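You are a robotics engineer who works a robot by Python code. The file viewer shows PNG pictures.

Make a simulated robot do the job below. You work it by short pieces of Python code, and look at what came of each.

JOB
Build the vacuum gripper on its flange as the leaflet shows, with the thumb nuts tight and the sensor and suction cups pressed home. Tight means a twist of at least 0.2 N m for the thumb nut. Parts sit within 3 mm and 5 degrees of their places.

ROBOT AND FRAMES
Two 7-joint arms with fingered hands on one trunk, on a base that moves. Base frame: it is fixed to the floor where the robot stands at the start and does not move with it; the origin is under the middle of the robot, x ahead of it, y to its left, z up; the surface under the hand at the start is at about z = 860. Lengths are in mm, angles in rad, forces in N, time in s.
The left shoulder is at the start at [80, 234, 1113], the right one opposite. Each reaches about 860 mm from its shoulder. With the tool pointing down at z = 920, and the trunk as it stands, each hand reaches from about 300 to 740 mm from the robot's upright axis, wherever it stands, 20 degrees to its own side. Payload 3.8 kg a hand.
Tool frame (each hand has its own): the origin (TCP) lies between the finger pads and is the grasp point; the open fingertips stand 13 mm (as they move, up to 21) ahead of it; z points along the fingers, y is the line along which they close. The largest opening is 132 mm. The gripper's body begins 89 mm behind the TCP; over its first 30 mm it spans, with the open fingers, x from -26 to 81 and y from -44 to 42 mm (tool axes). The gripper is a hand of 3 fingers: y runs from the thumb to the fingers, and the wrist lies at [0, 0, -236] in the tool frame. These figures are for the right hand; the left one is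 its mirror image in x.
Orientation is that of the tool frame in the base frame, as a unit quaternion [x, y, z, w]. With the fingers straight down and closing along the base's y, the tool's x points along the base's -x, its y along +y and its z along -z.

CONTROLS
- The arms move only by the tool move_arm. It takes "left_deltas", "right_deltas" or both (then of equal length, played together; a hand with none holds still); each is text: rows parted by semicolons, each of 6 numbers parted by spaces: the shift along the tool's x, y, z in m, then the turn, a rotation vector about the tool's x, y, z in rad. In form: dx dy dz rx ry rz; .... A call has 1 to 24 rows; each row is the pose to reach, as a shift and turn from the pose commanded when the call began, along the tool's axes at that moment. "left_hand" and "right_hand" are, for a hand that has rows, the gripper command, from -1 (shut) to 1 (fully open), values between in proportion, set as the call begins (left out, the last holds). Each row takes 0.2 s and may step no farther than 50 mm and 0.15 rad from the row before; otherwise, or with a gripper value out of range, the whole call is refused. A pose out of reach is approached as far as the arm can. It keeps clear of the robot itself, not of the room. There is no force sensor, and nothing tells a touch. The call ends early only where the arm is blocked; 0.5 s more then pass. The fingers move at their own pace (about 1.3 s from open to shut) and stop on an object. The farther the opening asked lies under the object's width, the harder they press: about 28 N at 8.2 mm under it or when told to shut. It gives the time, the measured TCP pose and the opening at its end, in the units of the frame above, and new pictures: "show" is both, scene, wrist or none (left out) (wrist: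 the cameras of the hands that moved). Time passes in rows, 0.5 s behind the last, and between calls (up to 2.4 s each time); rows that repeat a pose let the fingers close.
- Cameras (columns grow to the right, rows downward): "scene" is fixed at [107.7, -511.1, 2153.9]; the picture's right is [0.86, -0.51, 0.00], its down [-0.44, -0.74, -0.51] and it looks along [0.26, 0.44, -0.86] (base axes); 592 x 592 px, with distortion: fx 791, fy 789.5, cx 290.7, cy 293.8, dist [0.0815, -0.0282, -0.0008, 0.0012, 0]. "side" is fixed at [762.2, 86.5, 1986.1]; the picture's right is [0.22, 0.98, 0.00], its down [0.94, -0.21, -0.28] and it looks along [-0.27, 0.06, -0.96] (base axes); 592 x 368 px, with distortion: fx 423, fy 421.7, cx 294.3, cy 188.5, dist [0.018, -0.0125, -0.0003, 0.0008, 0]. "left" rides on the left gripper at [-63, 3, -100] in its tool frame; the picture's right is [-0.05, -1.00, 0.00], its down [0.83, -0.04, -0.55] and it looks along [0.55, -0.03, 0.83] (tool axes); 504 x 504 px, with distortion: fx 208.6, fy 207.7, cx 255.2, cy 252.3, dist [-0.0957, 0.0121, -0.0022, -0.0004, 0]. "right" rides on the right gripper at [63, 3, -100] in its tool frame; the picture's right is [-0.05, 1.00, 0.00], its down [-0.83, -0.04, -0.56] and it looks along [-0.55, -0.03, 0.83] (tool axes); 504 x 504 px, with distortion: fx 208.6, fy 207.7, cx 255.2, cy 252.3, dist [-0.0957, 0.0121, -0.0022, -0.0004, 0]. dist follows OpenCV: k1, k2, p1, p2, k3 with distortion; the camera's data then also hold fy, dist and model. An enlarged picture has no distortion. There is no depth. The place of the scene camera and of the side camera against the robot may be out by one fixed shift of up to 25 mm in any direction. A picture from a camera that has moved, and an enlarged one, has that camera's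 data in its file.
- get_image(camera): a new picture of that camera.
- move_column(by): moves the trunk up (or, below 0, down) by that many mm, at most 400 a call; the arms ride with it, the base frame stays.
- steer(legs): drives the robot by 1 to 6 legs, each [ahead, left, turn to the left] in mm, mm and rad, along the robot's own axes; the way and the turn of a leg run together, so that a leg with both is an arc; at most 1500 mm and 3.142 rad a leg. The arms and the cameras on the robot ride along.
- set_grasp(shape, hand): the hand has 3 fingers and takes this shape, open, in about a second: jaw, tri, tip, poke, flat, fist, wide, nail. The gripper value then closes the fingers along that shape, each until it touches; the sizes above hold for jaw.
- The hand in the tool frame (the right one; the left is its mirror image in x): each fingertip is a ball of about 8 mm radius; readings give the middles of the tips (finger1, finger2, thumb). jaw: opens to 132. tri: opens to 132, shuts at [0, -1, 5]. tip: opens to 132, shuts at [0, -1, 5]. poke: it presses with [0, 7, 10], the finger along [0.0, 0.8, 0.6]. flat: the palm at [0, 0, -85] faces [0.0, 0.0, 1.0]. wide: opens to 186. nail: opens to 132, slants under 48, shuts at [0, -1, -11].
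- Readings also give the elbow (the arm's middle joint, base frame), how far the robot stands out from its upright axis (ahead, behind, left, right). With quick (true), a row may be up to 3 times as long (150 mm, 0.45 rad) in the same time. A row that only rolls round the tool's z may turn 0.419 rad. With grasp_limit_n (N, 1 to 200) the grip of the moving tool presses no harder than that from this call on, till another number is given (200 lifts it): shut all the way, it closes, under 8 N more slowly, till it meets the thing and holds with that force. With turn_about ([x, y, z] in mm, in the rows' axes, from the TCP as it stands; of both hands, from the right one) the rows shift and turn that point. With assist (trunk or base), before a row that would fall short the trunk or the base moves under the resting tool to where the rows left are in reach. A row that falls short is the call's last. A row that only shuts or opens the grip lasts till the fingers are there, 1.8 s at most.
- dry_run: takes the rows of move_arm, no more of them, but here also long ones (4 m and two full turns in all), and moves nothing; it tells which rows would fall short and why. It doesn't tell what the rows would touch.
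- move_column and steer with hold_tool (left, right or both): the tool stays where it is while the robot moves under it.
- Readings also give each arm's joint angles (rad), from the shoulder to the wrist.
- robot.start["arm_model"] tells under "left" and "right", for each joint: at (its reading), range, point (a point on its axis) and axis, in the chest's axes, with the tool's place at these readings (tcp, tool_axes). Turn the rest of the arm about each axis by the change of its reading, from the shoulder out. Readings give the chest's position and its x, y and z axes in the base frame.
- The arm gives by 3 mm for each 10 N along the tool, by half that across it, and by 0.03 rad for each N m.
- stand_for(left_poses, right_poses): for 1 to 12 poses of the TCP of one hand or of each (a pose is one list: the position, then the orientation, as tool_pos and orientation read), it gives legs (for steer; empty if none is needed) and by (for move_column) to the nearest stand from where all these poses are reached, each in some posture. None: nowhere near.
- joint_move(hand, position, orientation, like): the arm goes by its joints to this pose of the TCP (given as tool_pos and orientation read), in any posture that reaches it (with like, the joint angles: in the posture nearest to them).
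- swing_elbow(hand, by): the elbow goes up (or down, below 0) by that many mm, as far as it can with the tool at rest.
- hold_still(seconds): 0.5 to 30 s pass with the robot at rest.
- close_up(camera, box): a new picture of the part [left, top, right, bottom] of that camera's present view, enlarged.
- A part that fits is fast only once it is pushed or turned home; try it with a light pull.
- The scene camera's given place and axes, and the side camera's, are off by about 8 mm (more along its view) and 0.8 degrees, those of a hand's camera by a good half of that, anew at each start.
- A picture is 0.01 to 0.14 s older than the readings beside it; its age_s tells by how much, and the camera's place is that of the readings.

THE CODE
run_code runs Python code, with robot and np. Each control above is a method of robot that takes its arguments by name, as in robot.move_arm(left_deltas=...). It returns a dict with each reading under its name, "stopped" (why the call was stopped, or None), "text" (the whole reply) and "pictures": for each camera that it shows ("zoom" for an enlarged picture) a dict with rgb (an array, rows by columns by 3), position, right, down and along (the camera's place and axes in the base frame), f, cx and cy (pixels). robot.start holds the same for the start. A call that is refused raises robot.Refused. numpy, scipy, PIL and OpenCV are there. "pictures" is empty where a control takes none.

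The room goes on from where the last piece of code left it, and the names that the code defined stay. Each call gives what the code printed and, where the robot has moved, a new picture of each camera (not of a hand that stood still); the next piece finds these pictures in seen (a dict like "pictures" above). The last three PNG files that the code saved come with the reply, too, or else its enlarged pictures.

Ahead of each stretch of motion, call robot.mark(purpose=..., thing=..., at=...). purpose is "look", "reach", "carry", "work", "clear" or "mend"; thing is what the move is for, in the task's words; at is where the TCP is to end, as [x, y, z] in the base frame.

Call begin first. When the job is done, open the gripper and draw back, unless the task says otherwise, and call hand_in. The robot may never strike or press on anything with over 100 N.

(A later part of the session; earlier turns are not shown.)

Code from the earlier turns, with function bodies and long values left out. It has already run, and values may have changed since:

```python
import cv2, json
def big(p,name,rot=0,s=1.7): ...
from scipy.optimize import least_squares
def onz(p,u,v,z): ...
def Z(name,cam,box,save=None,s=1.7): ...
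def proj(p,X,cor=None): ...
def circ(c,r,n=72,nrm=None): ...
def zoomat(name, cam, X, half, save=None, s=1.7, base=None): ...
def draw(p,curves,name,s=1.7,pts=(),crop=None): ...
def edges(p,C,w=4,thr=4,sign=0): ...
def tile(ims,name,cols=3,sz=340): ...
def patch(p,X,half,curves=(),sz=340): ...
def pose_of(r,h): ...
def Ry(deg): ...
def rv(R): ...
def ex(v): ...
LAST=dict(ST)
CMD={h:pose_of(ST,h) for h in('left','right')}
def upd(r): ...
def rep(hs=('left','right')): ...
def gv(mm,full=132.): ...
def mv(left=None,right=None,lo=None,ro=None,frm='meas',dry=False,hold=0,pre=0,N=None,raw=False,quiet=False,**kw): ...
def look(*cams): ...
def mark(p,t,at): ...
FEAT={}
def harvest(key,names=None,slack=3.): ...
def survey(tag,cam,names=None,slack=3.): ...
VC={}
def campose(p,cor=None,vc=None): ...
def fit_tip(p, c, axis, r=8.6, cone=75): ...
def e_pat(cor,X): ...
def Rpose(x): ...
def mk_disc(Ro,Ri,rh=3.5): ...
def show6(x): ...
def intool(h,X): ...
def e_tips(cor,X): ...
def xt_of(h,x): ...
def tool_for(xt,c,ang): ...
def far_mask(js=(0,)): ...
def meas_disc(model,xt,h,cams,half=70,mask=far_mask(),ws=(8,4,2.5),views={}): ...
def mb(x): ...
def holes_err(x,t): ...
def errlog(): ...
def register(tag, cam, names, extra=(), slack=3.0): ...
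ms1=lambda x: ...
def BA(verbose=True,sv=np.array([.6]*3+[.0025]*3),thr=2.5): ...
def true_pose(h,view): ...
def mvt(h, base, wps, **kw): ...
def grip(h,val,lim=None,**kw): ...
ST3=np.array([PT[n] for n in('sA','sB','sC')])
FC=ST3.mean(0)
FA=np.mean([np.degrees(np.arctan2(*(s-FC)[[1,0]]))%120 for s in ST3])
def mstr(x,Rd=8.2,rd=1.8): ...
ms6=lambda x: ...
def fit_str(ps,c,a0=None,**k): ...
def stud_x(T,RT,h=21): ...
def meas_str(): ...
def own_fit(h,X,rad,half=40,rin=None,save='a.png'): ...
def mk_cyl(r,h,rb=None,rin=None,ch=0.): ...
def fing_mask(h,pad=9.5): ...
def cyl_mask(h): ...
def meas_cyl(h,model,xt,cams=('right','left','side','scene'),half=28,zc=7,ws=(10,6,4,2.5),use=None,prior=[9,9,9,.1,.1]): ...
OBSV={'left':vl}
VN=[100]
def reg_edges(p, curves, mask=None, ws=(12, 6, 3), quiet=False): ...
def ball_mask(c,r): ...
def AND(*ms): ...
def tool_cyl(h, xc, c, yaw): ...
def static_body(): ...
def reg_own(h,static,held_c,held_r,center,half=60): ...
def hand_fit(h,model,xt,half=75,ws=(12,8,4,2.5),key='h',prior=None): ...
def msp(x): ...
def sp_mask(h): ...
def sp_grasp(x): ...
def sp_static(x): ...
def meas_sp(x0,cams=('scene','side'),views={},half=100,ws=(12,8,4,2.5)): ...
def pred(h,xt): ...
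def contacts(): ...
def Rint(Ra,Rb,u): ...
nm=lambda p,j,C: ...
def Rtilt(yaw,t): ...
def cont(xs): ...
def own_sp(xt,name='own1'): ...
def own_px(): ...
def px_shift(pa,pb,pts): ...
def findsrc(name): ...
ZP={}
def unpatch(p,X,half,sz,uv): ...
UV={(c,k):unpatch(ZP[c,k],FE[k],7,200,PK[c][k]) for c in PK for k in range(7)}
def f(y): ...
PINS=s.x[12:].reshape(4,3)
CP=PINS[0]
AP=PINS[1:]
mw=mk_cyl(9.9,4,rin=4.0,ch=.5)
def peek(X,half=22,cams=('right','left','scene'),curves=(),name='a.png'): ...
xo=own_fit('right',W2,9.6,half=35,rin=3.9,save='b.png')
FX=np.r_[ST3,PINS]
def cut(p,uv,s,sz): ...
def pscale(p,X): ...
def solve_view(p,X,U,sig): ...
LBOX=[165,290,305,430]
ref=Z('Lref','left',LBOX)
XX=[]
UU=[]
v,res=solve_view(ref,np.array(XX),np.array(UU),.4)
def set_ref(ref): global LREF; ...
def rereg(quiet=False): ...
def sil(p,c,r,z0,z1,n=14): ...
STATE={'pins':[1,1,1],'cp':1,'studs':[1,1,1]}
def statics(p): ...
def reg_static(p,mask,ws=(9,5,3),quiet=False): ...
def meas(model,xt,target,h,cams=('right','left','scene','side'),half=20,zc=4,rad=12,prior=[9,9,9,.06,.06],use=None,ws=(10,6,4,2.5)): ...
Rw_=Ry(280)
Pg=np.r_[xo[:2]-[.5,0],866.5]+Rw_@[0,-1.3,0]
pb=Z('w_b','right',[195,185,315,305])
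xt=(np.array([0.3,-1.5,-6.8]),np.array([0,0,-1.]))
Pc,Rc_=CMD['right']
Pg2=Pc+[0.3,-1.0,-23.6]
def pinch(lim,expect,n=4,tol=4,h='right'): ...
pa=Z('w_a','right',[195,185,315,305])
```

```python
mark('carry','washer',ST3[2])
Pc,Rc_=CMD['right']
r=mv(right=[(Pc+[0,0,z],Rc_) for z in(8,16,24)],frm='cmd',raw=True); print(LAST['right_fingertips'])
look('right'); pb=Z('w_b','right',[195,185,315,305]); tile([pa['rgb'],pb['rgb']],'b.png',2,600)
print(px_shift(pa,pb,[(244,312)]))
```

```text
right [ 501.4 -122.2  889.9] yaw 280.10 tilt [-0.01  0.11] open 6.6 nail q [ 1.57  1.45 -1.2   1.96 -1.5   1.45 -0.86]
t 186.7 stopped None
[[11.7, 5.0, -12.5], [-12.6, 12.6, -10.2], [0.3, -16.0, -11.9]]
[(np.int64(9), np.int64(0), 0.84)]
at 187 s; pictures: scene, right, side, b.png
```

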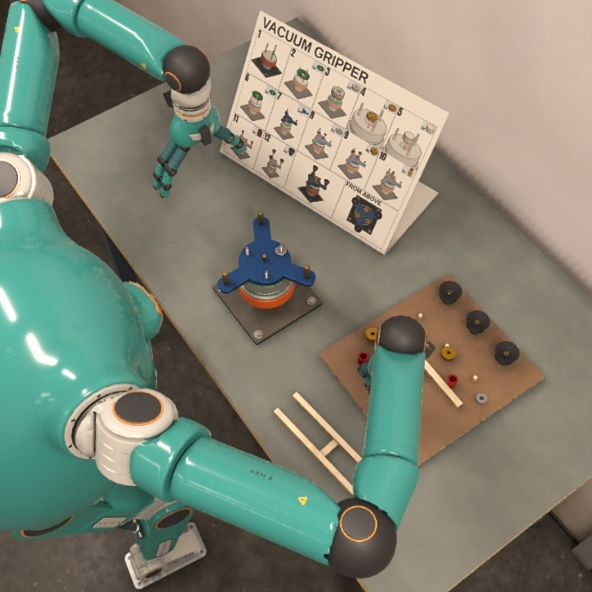

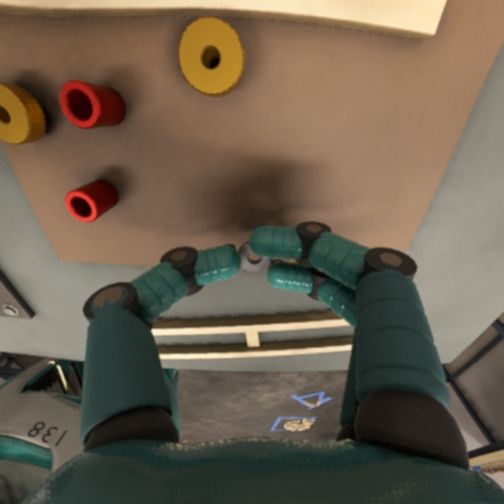

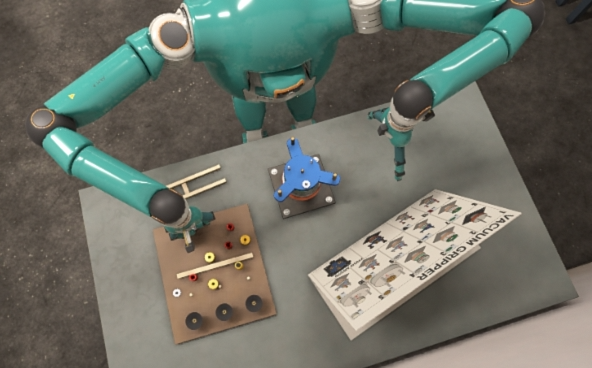

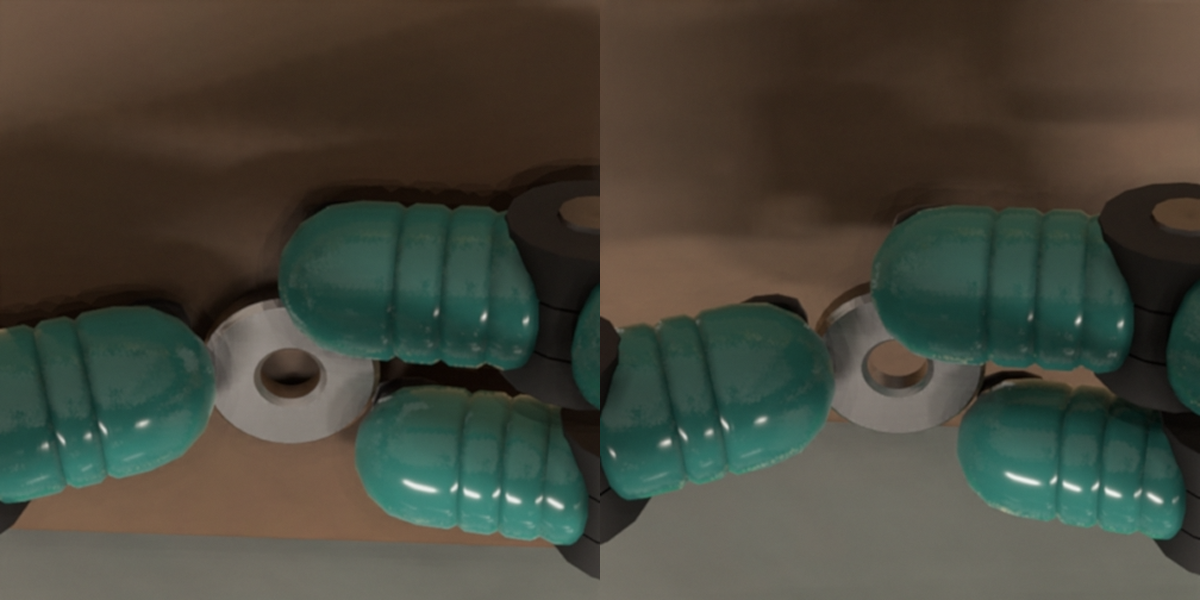

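```python
xt=(np.array([-1.2,-1.0,-7.5]),np.array([0,0,-1.]))
Pt,Rt=tool_cyl('right',xt,ST3[2]+[0,0,4+6],335); Pt-=[1,1,0]
r=mv(right=[([475,-30,1010],Ry(300)),([432,95,1046],Ry(328)),(Pt+[0,0,28],Rt),(Pt,Rt)],blend=28,step=36); print('landing',pose_of(LAST,'right')[0]-Pt)
x,er,xt2=meas(mw,xt,ST3[2],4,prior=[9,9,9,.15,.15])
```

```text
right [ 424.9  145.8 1005.8] yaw 334.84 tilt [ 0.41 -0.01] open 6.8 nail q [ 2.    0.81 -1.12  1.98 -1.32  1.71 -1.05]
t 189.6 stopped None
landing [ 0.53334777 -0.18621311 -0.8281433 ]
  left view: n 23 shift [-0.   0.4] res 0.2
  own view: n 156 [-0.03  0.91  1.56] [0.24 0.13 0.03]
   n 140 med 0.37 [ 422.47  143.12 1011.54] tilt [-3.  -3.9] in tool [-3.4 -1.  -5.8]
bottom - target [-1.21 -3.41  3.43]
at 190 s; pictures: scene, right, side, a.png
```

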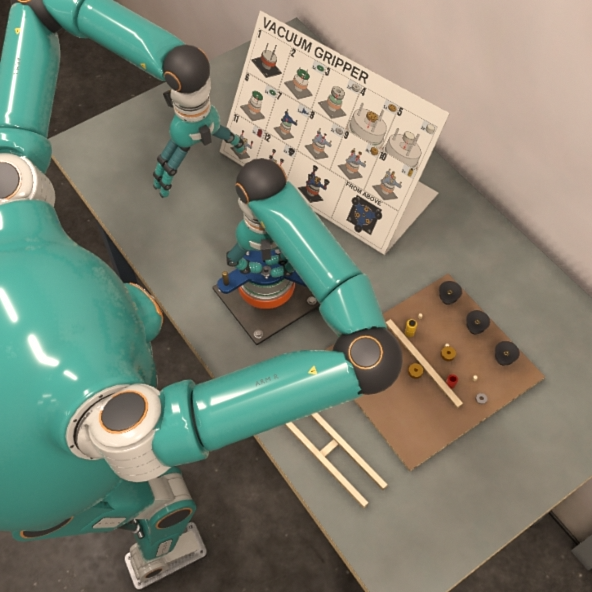

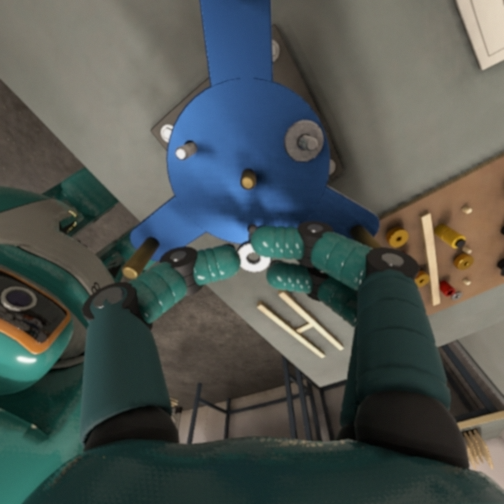

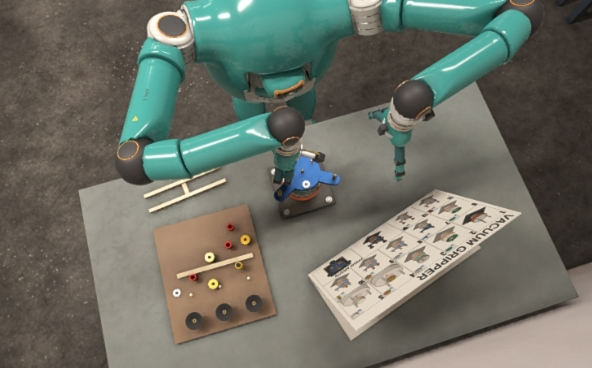

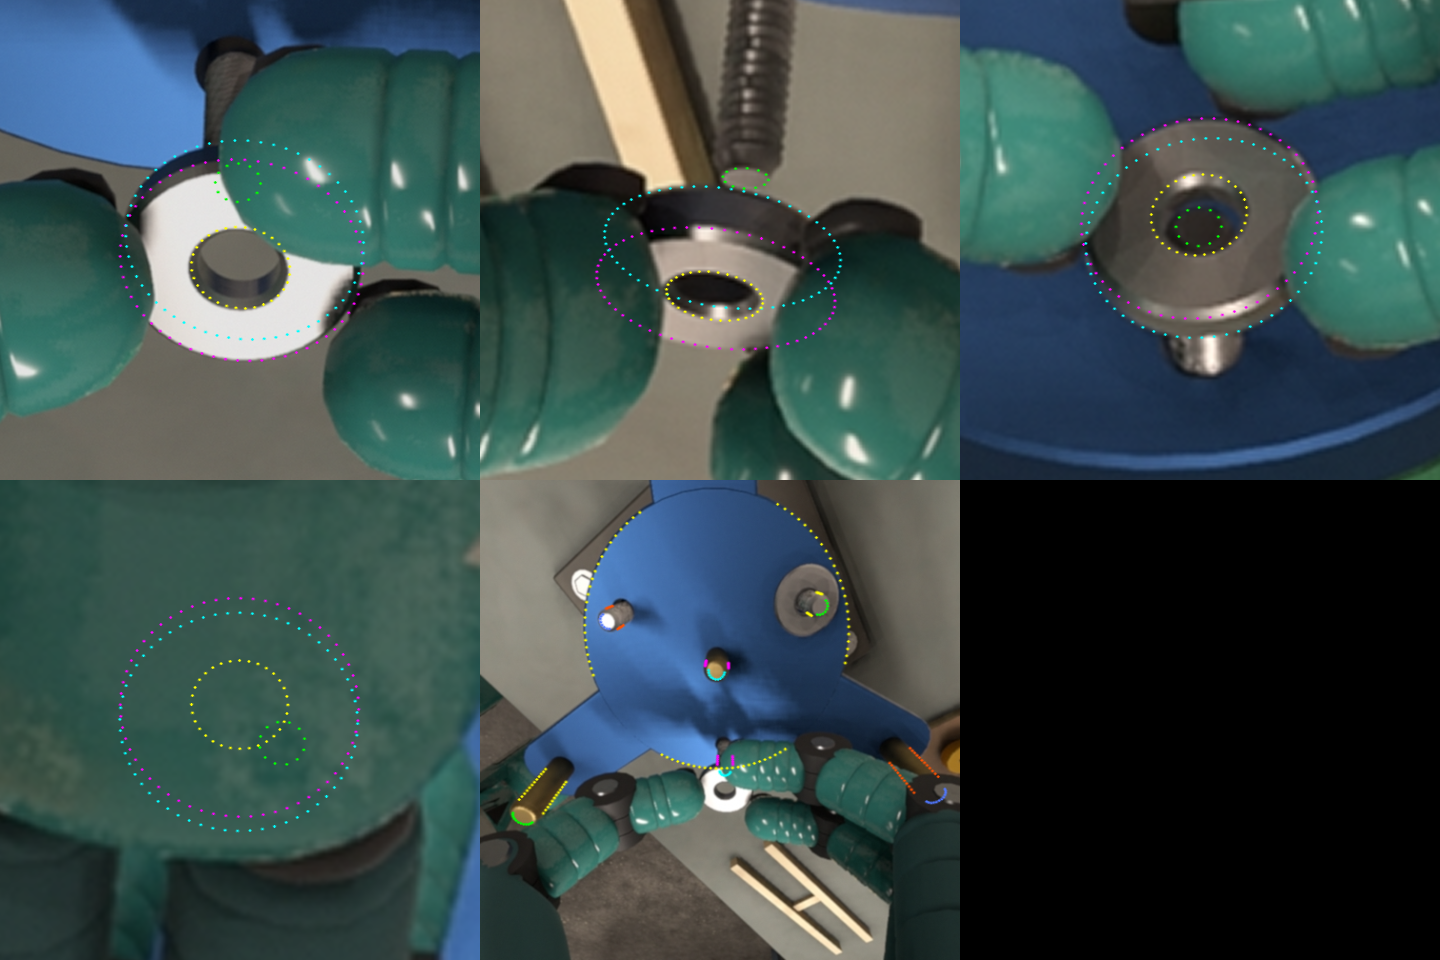

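```python
def nudge(er,gap,fix=None,c=None):
    P0,R0=pose_of(LAST,'right'); R1=R0; P1=P0-np.array(er)+[0,0,gap]
    if fix is not None:
        D=ex([-fix[0],-fix[1],0]); R1=D@R0; c=np.array(c); P1=P1+(D@(P0-c)-(P0-c))
    return mv(right=[(P1,R1)],raw=True)
def down(zs,d=(0,0,0),**kw):
    Pc,Rc_=CMD['right']; r=mv(right=[(Pc+np.array(d)+[0,0,-z],Rc_) for z in zs],frm='cmd',raw=True,**kw); print('  tips',LAST['right_fingertips']); return r
nudge(er,2.0,fix=x[3:5]*.6,c=x[:3]-[0,0,4])
x,er,xt2=meas(mw,xt2,ST3[2],4,prior=[9,9,9,.15,.15])
if np.linalg.norm(er[:2])<.9:
    down(np.array([1.5,3.5,6,9,13,16])*(er[2]+13.5)/16,d=np.r_[-er[:2]*.7,0]); peek(ST3[2]-[0,0,8],name='b.png')
```

```text
right [ 424.9  149.3 1005.6] yaw 334.75 tilt [-2.16  1.48] open 6.8 nail q [ 1.98  0.8  -1.1   1.95 -1.3   1.7  -1.08]
t 190.1 stopped None
  left view: n 26 shift [-0.3  0.6] res 0.14
  own view: n 132 [0.21 0.81 1.73] [ 0.23  0.06 -0.06]
   n 135 med 0.34 [ 423.92  146.37 1010.42] tilt [ 0.8 -2.1] in tool [-3.   0.1 -4.9]
bottom - target [0.11 0.11 2.3 ]
right [424.8 148.8 988.4] yaw 334.68 tilt [-2.19  1.32] open 6.8 nail q [ 1.96  0.8  -1.12  1.97 -1.33  1.68 -1.08]
t 191.6 stopped None
  tips [[12.2, 5.4, -12.1], [-12.6, 12.6, -10.2], [0.1, -17.3, -11.4]]
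at 192 s; pictures: scene, right, side, a.png, b.png
```

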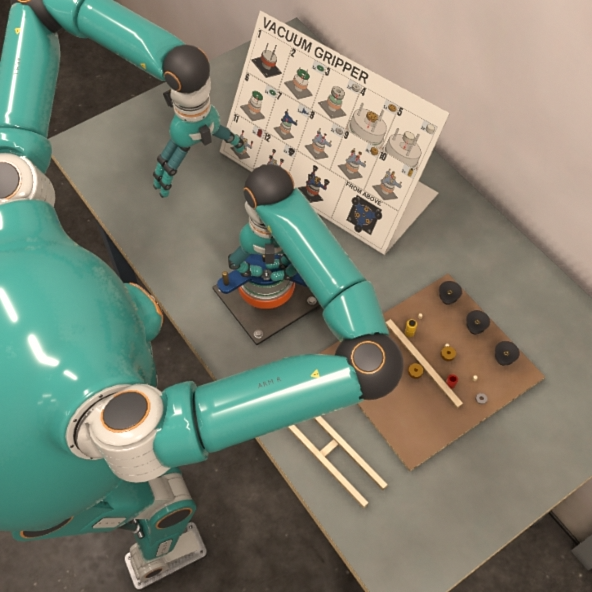

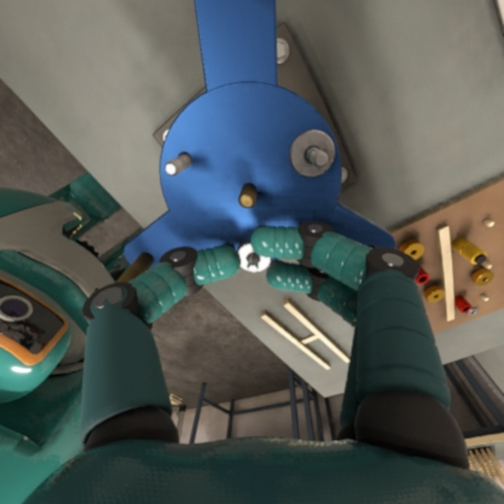

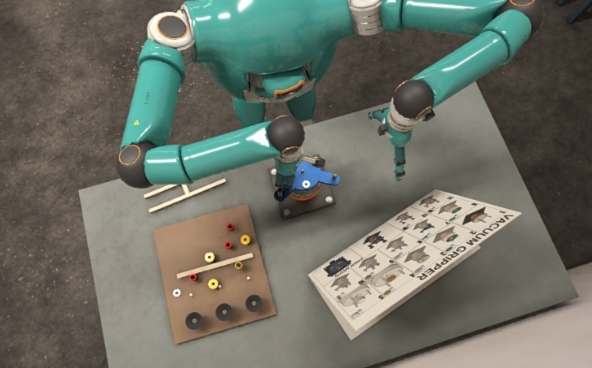

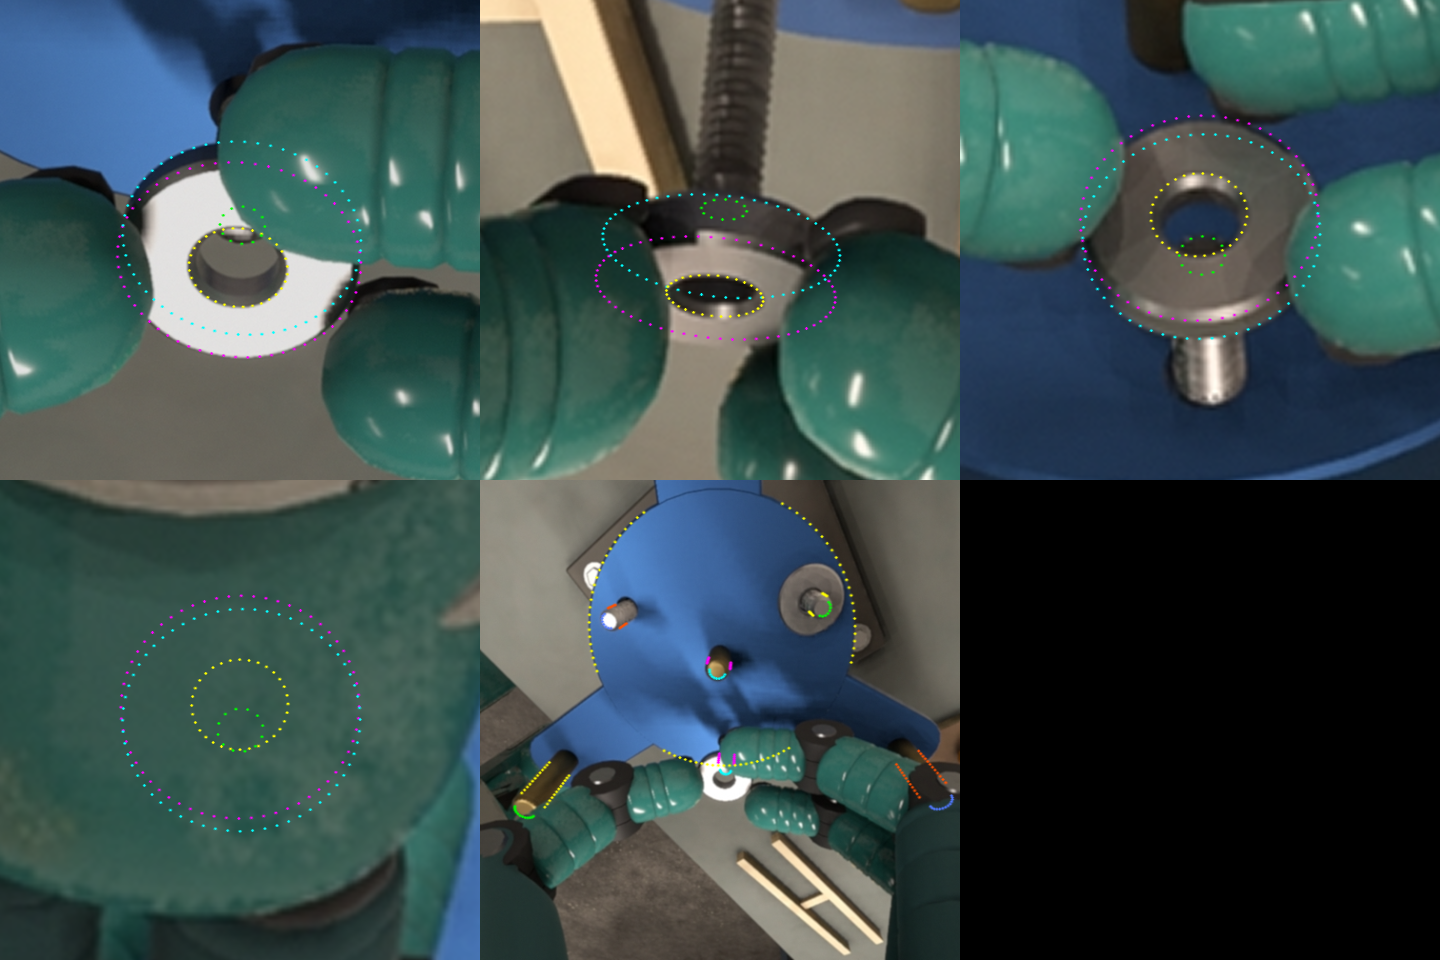

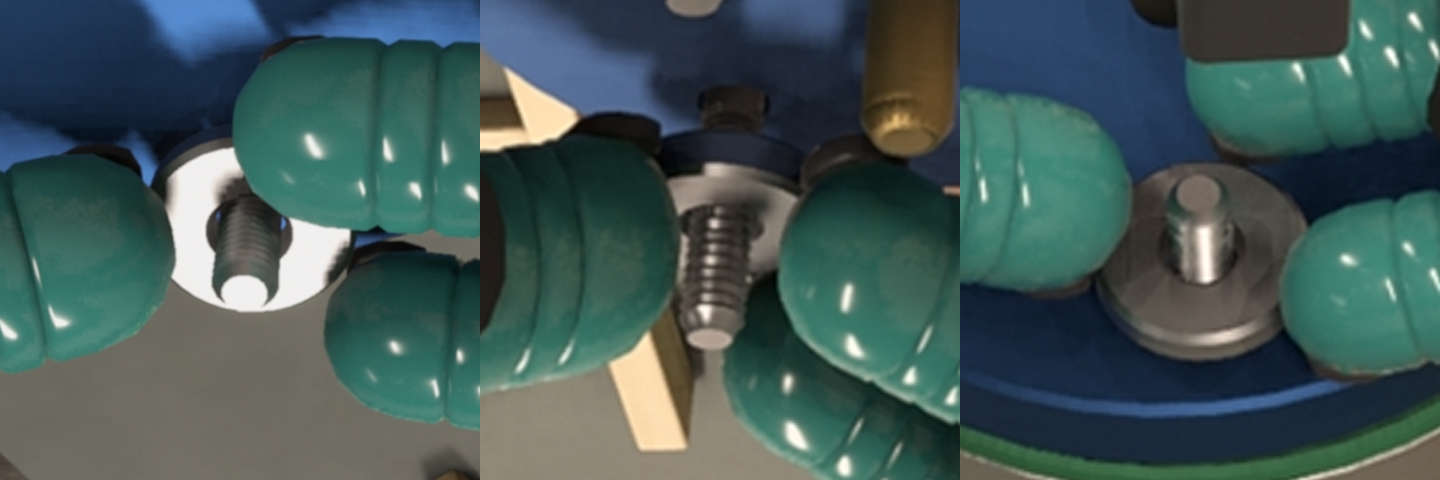

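```python
W3=FEAT['cw3'][0]
P0,R0=pose_of(LAST,'right')
mark('clear','washer',P0+[0,0,45])
r=mv(right=[(P0,R0),(P0+[0,0,2],R0)],raw=True,ro=gv(25),quiet=True)
Ph=np.r_[W3[:2],882]+Ry(217)@[0,-1.0,0]
mark('reach','washer',np.r_[Ph[:2],866])
r=mv(right=[(P0+[0,0,58],R0),([470,50,1042],Ry(305)),(Ph+[-10,14,70],Ry(222)),(Ph,Ry(217))],ro=gv(32),blend=30)
print('landing',pose_of(LAST,'right')[0]-Ph,LAST['right_fingertips'])
xo=own_fit('right',W3,9.6,half=45,rin=3.9,save='b.png'); print(xo[:3]-W3)
rereg(); peek(ST3[2]-[0,0,10],cams=('left','scene','side'),curves=[circ(np.r_[ST3[2][:2],989.2],9.5,30)])
```

```text
right [ 654.9 -189.2  879.3] yaw 217.18 tilt [-0.36  0.31] open 29.9 nail q [ 1.69  1.13 -1.28  1.1  -1.49  1.51 -0.3 ]
t 197.7 stopped None
landing [-0.51499512  2.00623166 -2.7       ] [[11.3, 23.4, -10.6], [-12.3, 24.4, -11.0], [-0.1, -25.0, -12.5]]
seen [ 653.82 -191.98  873.9     9.37] in tool [1.61 2.54 5.39]
[-0.80013694 -0.17566189  0.000001  ]
  left view: n 47 shift [-0.6  0.7] res 0.34
at 198 s; pictures: scene, right, side, b.png, a.png
```

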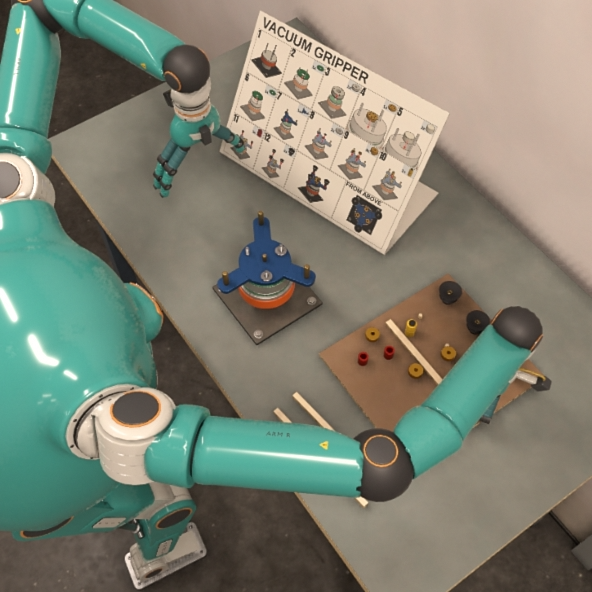

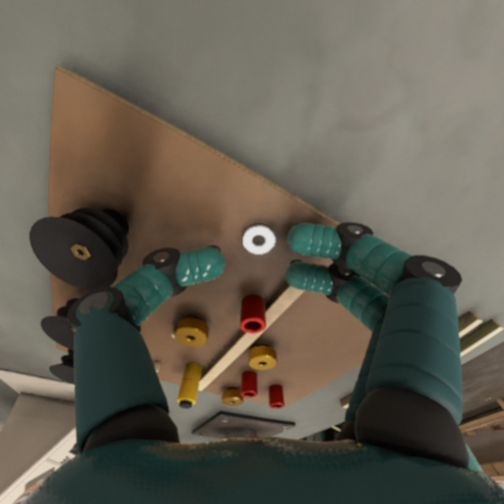

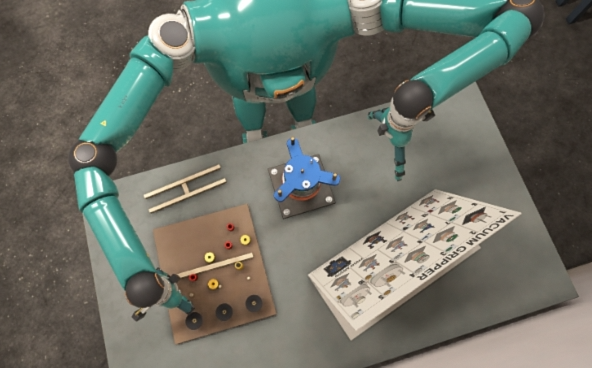

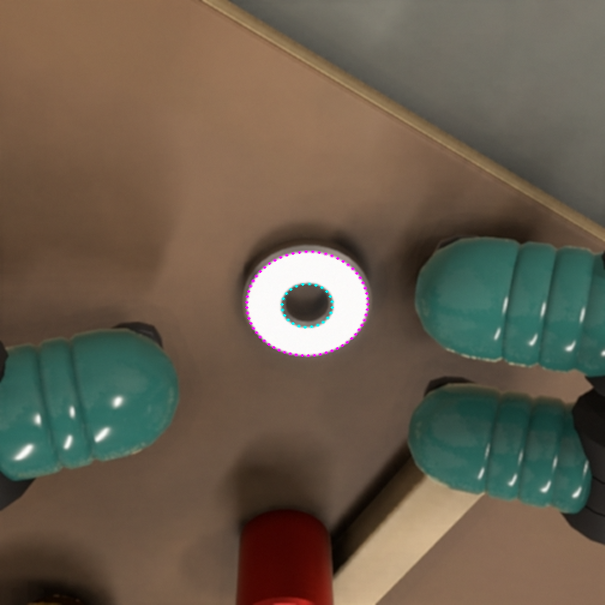

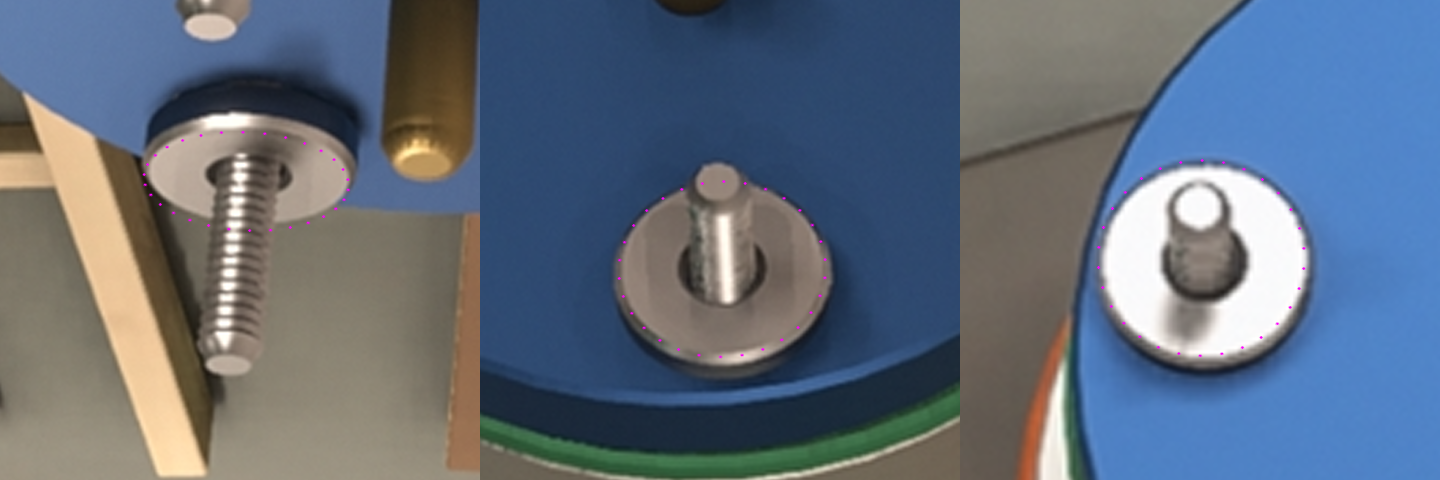

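```python
Rw_=Ry(217); Pg=np.r_[xo[:2],866.0]+Rw_@[-0.4,-0.3,0]
r=mv(right=[(Pg+[0,0,5],Rw_),(Pg,Rw_)],raw=True)
ok=pinch(5,10,5)
look('right'); pa=Z('w_a','right',[195,185,315,305])
if ok:
    mark('carry','washer',ST3[1])
    down([-8,-16,-24])
look('right'); pb=Z('w_b','right',[195,185,315,305]); tile([pa['rgb'],pb['rgb']],'b.png',2,600)
```

```text
right [ 654.9 -192.2  865.9] yaw 217.28 tilt [ 0.05 -0.15] open 30.0 nail q [ 1.66  1.14 -1.28  1.11 -1.51  1.48 -0.3 ]
t 198.4 stopped None
right [ 654.9 -191.9  866.3] yaw 217.28 tilt [ 0.05 -0.15] open 10.3 nail q [ 1.66  1.14 -1.28  1.12 -1.51  1.48 -0.3 ]
t 200.5 stopped None
  tips [[11.9, 11.6, -11.2], [-11.7, 12.3, -11.3], [0.4, -15.6, -12.1]]
right [ 653.8 -190.9  890.8] yaw 217.28 tilt [ 0. -0.] open 10.0 nail q [ 1.7   1.15 -1.27  1.12 -1.5   1.52 -0.3 ]
t 201.5 stopped None
  tips [[12.3, 12.0, -10.8], [-11.7, 12.3, -11.3], [0.4, -15.6, -12.1]]
at 202 s; pictures: scene, right, side, b.png
```

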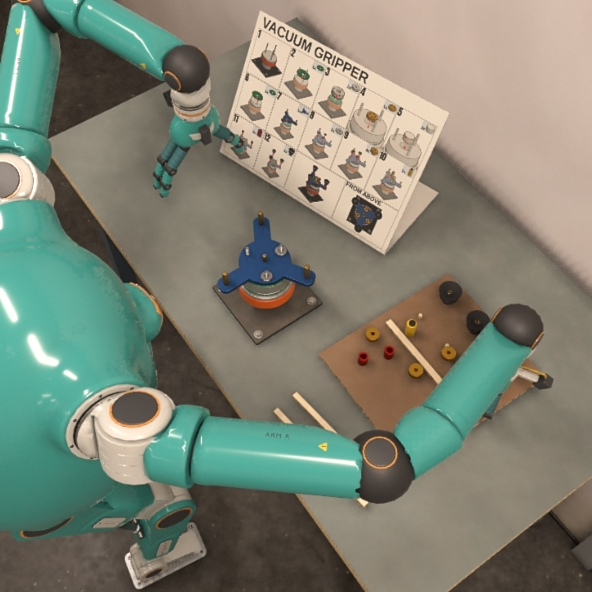

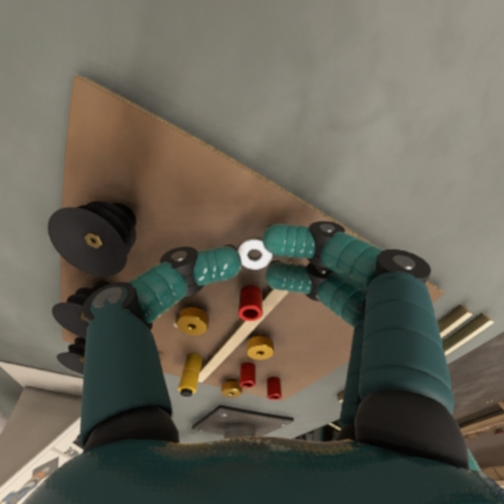

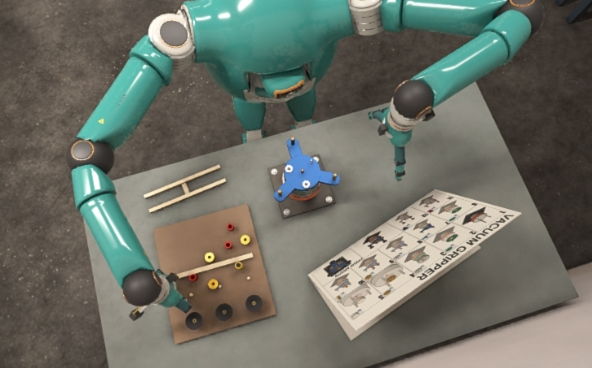

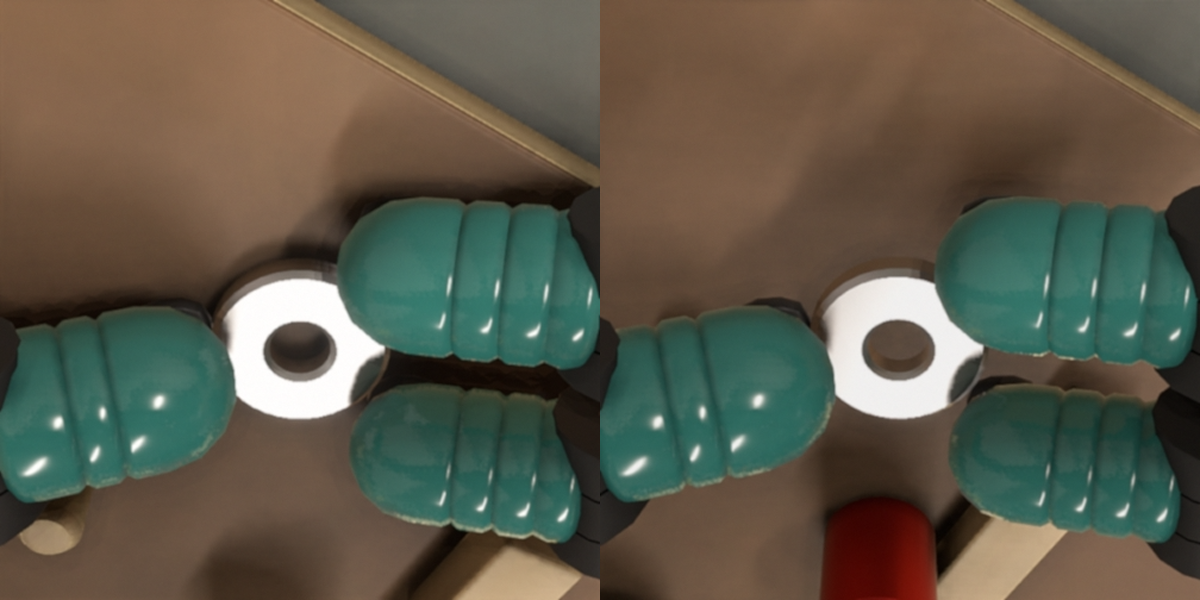

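```python
xt=(np.array([0.,-1.0,-6.6]),np.array([0,0,-1.]))
Pt,Rt=tool_cyl('right',xt,ST3[1]+[0,0,4+6],215); Pt-=[.5,.5,0]
mark('carry','washer',Pt)
r=mv(right=[([645,-178,960],Ry(217)),([490,85,1048],Ry(215)),(Pt+[0,0,32],Rt),(Pt,Rt)],blend=28,step=40); print('landing',pose_of(LAST,'right')[0]-Pt)
x,er,xt2=meas(mw,xt,ST3[1],4,prior=[9,9,9,.1,.1])
```

```text
right [ 419.   205.3 1004.6] yaw 214.62 tilt [-0.05 -0.1 ] open 10.0 nail q [ 2.17  0.67 -1.26  1.85 -1.26  1.6   1.08]
t 205.0 stopped None
landing [ 1.80265031  1.3843282  -2.94623203]
  left view: n 22 shift [-0.2 -0.1] res 0.21
  own view: n 127 [-0.15  0.52 -0.06] [-0.01  0.05 -0.08]
   n 144 med 0.59 [ 419.87  206.03 1011.65] tilt [2.3 2.4] in tool [-0.1 -1.1 -7.1]
bottom - target [1.18 1.2  3.51]
at 205 s; pictures: scene, right, side, a.png
```

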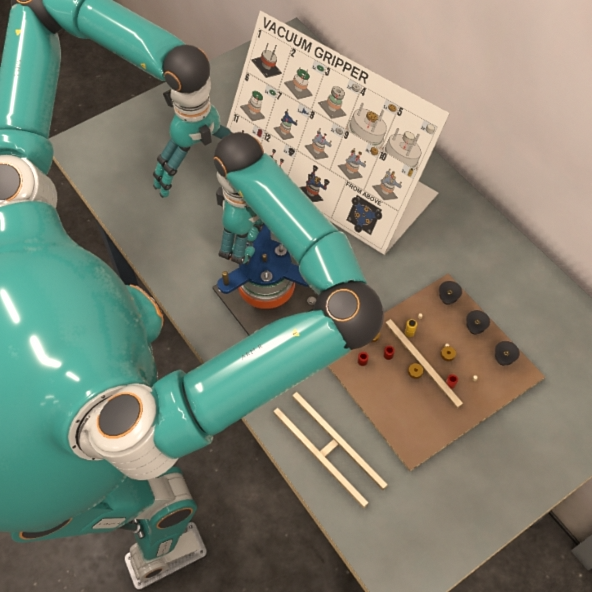

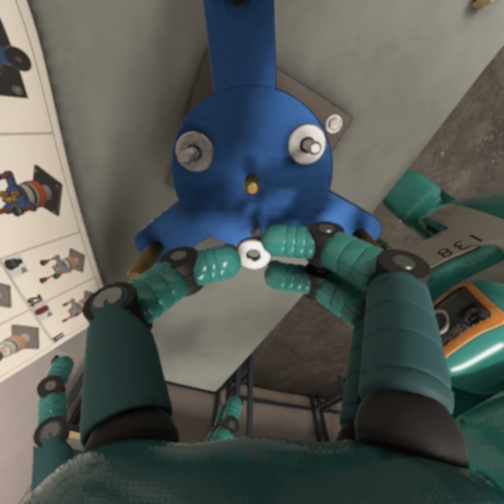

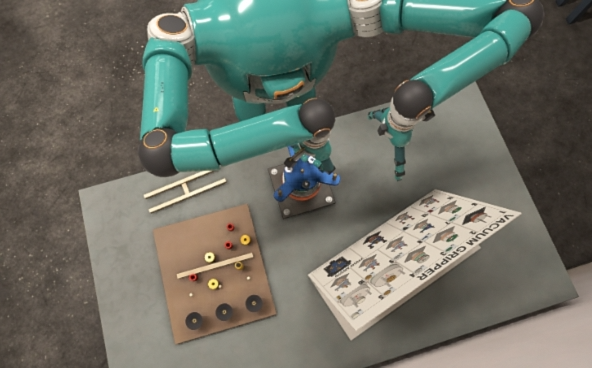

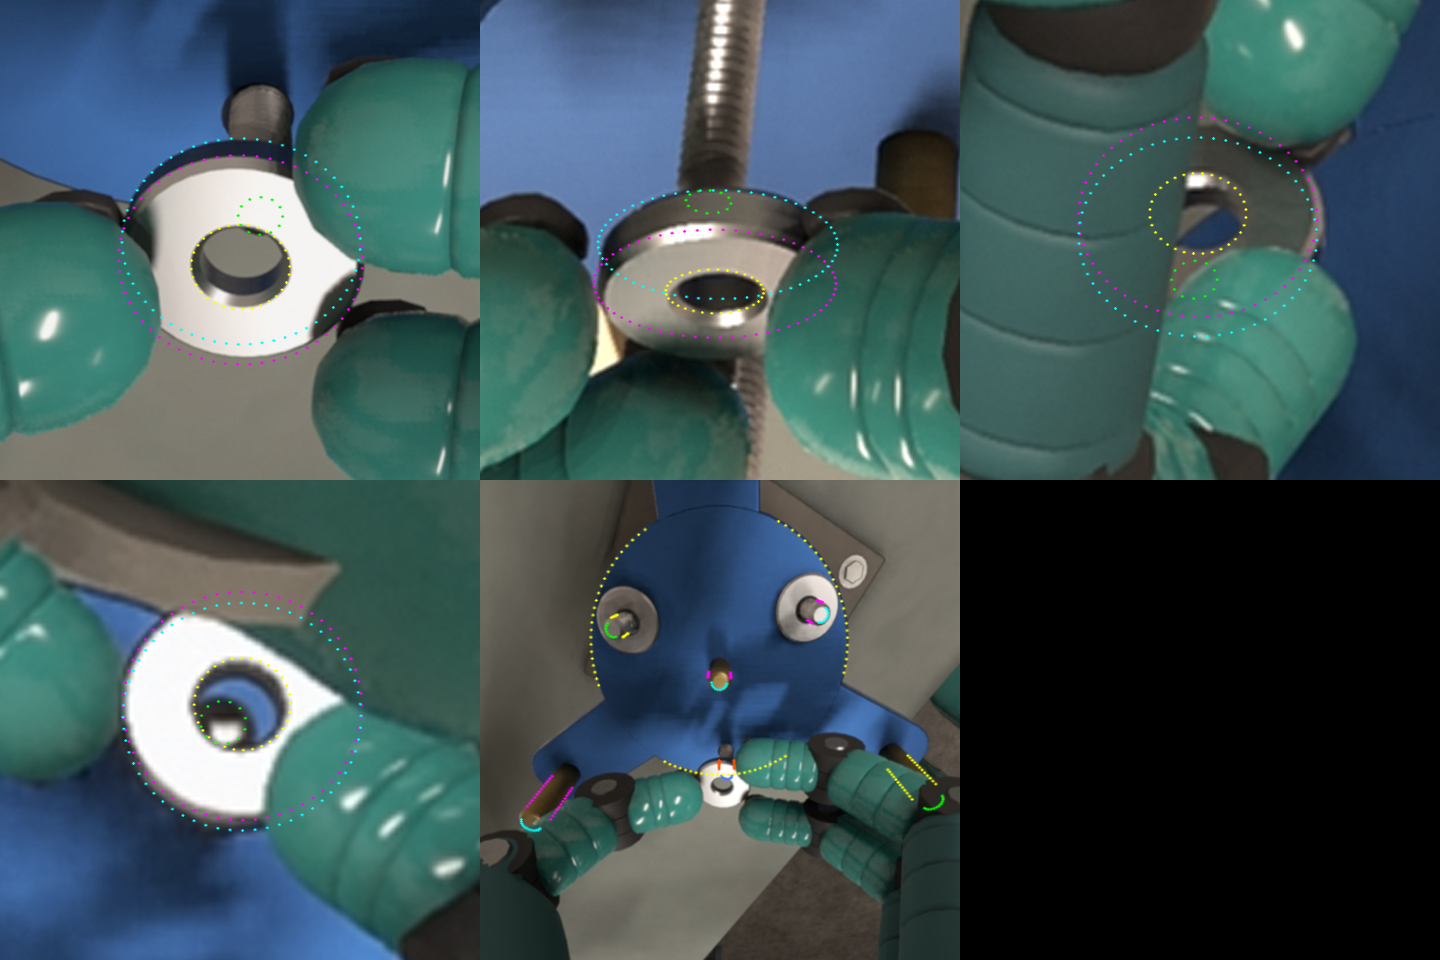

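```python
nudge(er+[.1,0,0],2.0)
x,er,xt2=meas(mw,xt2,ST3[1],4,prior=[9,9,9,.1,.1])
if np.linalg.norm(er[:2])<1.0:
    down(np.array([1.5,3.5,6,9,13,16])*(er[2]+13.5)/16,d=np.r_[-er[:2]*.7,0]); peek(ST3[1]-[0,0,8],name='b.png')
```

```text
right [ 417.3  203.6 1004.4] yaw 214.62 tilt [-0.05 -0.1 ] open 10.0 nail q [ 2.17  0.67 -1.26  1.86 -1.27  1.6   1.08]
t 205.6 stopped None
  left view: n 20 shift [-0.   0.5] res 0.14
  own view: n 131 [-0.5  -0.58  0.45] [-0.04  0.06 -0.01]
   n 158 med 0.51 [ 418.99  204.86 1010.69] tilt [-2.3  3.1] in tool [-0.1 -2.1 -6.3]
bottom - target [ 0.26 -0.28  2.55]
right [419.  203.7 989.6] yaw 214.62 tilt [-0.05 -0.1 ] open 9.2 nail q [ 2.15  0.66 -1.27  1.87 -1.3   1.58  1.08]
t 207.1 stopped None
  tips [[11.8, 10.6, -10.0], [-12.1, 12.1, -10.1], [0.4, -15.6, -12.1]]
at 207 s; pictures: scene, right, side, a.png, b.png
```

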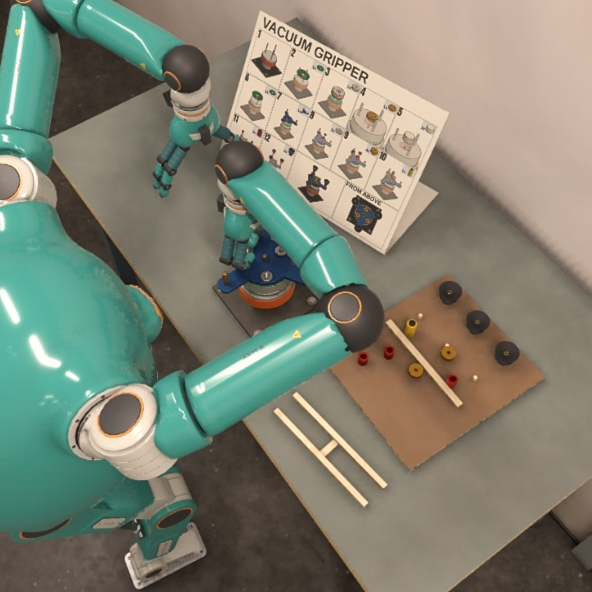

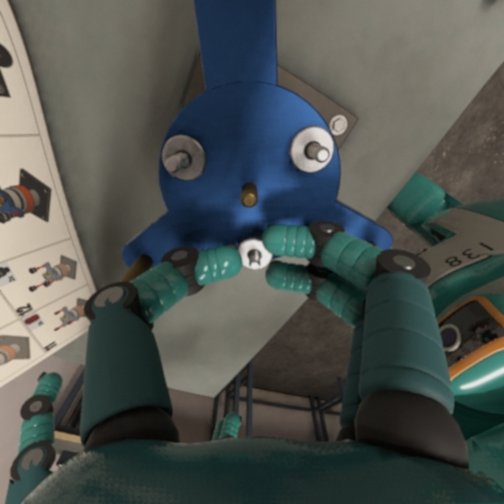

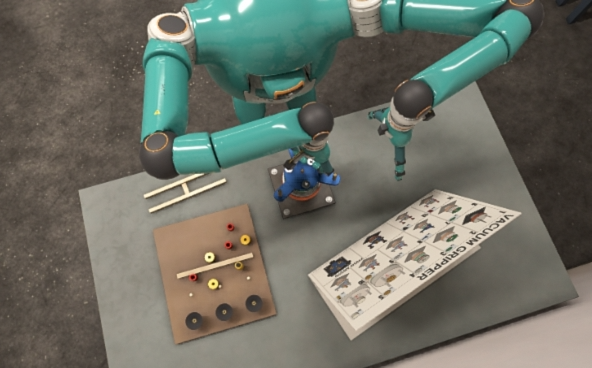

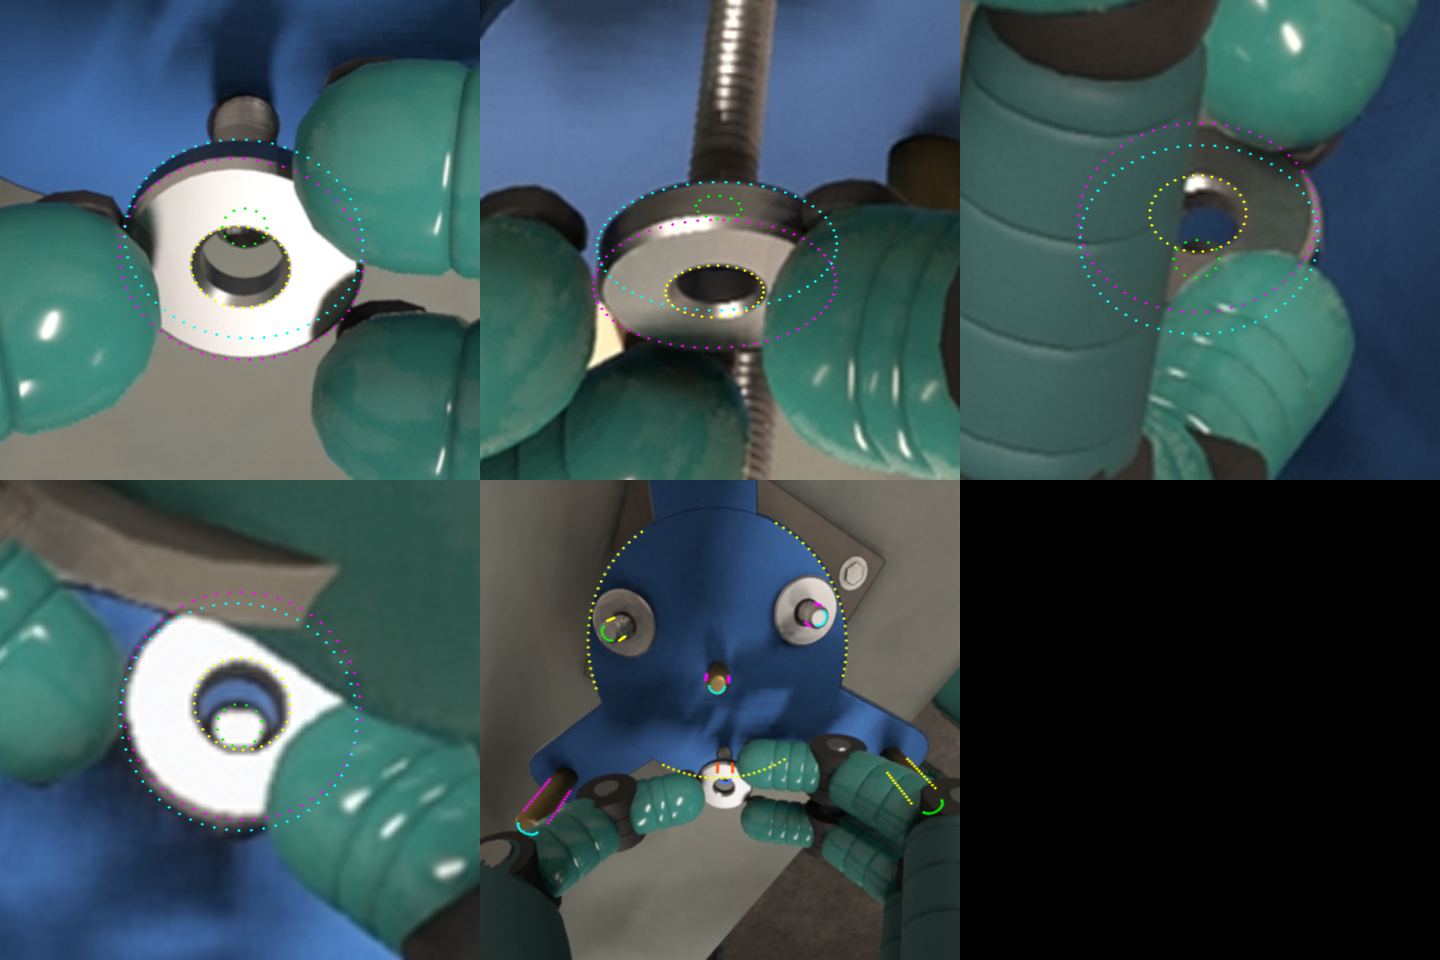

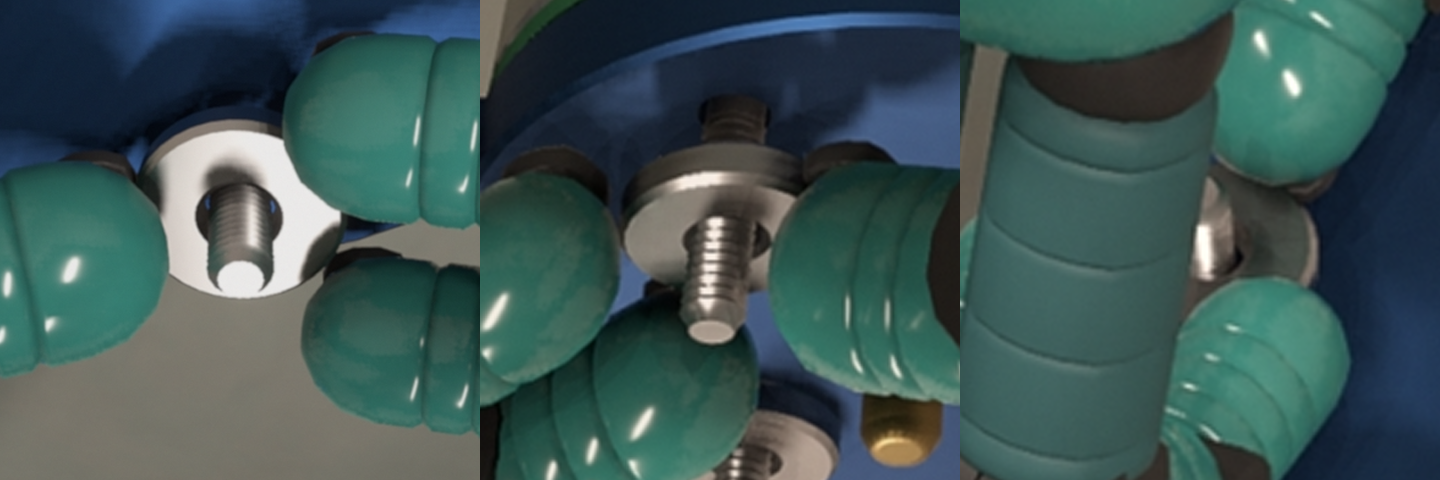

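```python
N1=FEAT['cnut1'][0]
P0,R0=pose_of(LAST,'right')
mark('clear','washer',P0+[0,0,45])
r=mv(right=[(P0,R0),(P0+[0,0,2],R0)],raw=True,ro=gv(25),quiet=True)
mark('reach','thumb nut',np.r_[N1[:2],884])
Ph=np.r_[N1[:2],905]
r=mv(right=[(P0+[0,0,58],R0),([500,85,1044],Ry(228)),(Ph+[-3,4,75],Ry(238))],blend=30)
upd(robot.set_grasp(shape='jaw',hand='right'))
r=mv(right=[(Ph,Ry(238))],ro=gv(34),N=6,grasp_limit_n=200)
print('landing',pose_of(LAST,'right')[0]-Ph,LAST['right_fingertips'])
xo=own_fit('right',N1,12.25,half=55,rin=3.6,save='b.png'); print(xo[:3]-N1)
rereg(); peek(np.r_[FC[:2],992],half=52,cams=('left','scene','side'),curves=[circ(np.r_[s[:2],988.7],9.5,30) for s in ST3])
```

```text
right [554.7   6.5 980.8] yaw 238.20 tilt [0.2 0.3] open 22.6 nail q [ 1.93  1.1  -1.23  1.7  -1.38  1.66  0.04]
t 211.0 stopped None
right [556.    1.8 905.6] yaw 238.06 tilt [-0.24 -0.41] open 43.5 jaw q [ 1.81  1.08 -1.28  1.72 -1.49  1.55  0.04]
t 213.6 stopped None
landing [-1.69749386 -0.14540681  0.6       ] [[11.4, 26.4, 4.4], [-12.8, 26.3, 5.1], [0.3, -33.9, 4.2]]
seen [557.92   3.21 885.84  12.31] in tool [ 0.88 -2.37 19.74]
[0.21896891 1.26277705 0.00000047]
  left view: n 41 shift [0.  0.4] res 0.23
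at 214 s; pictures: scene, right, side, b.png, a.png
```

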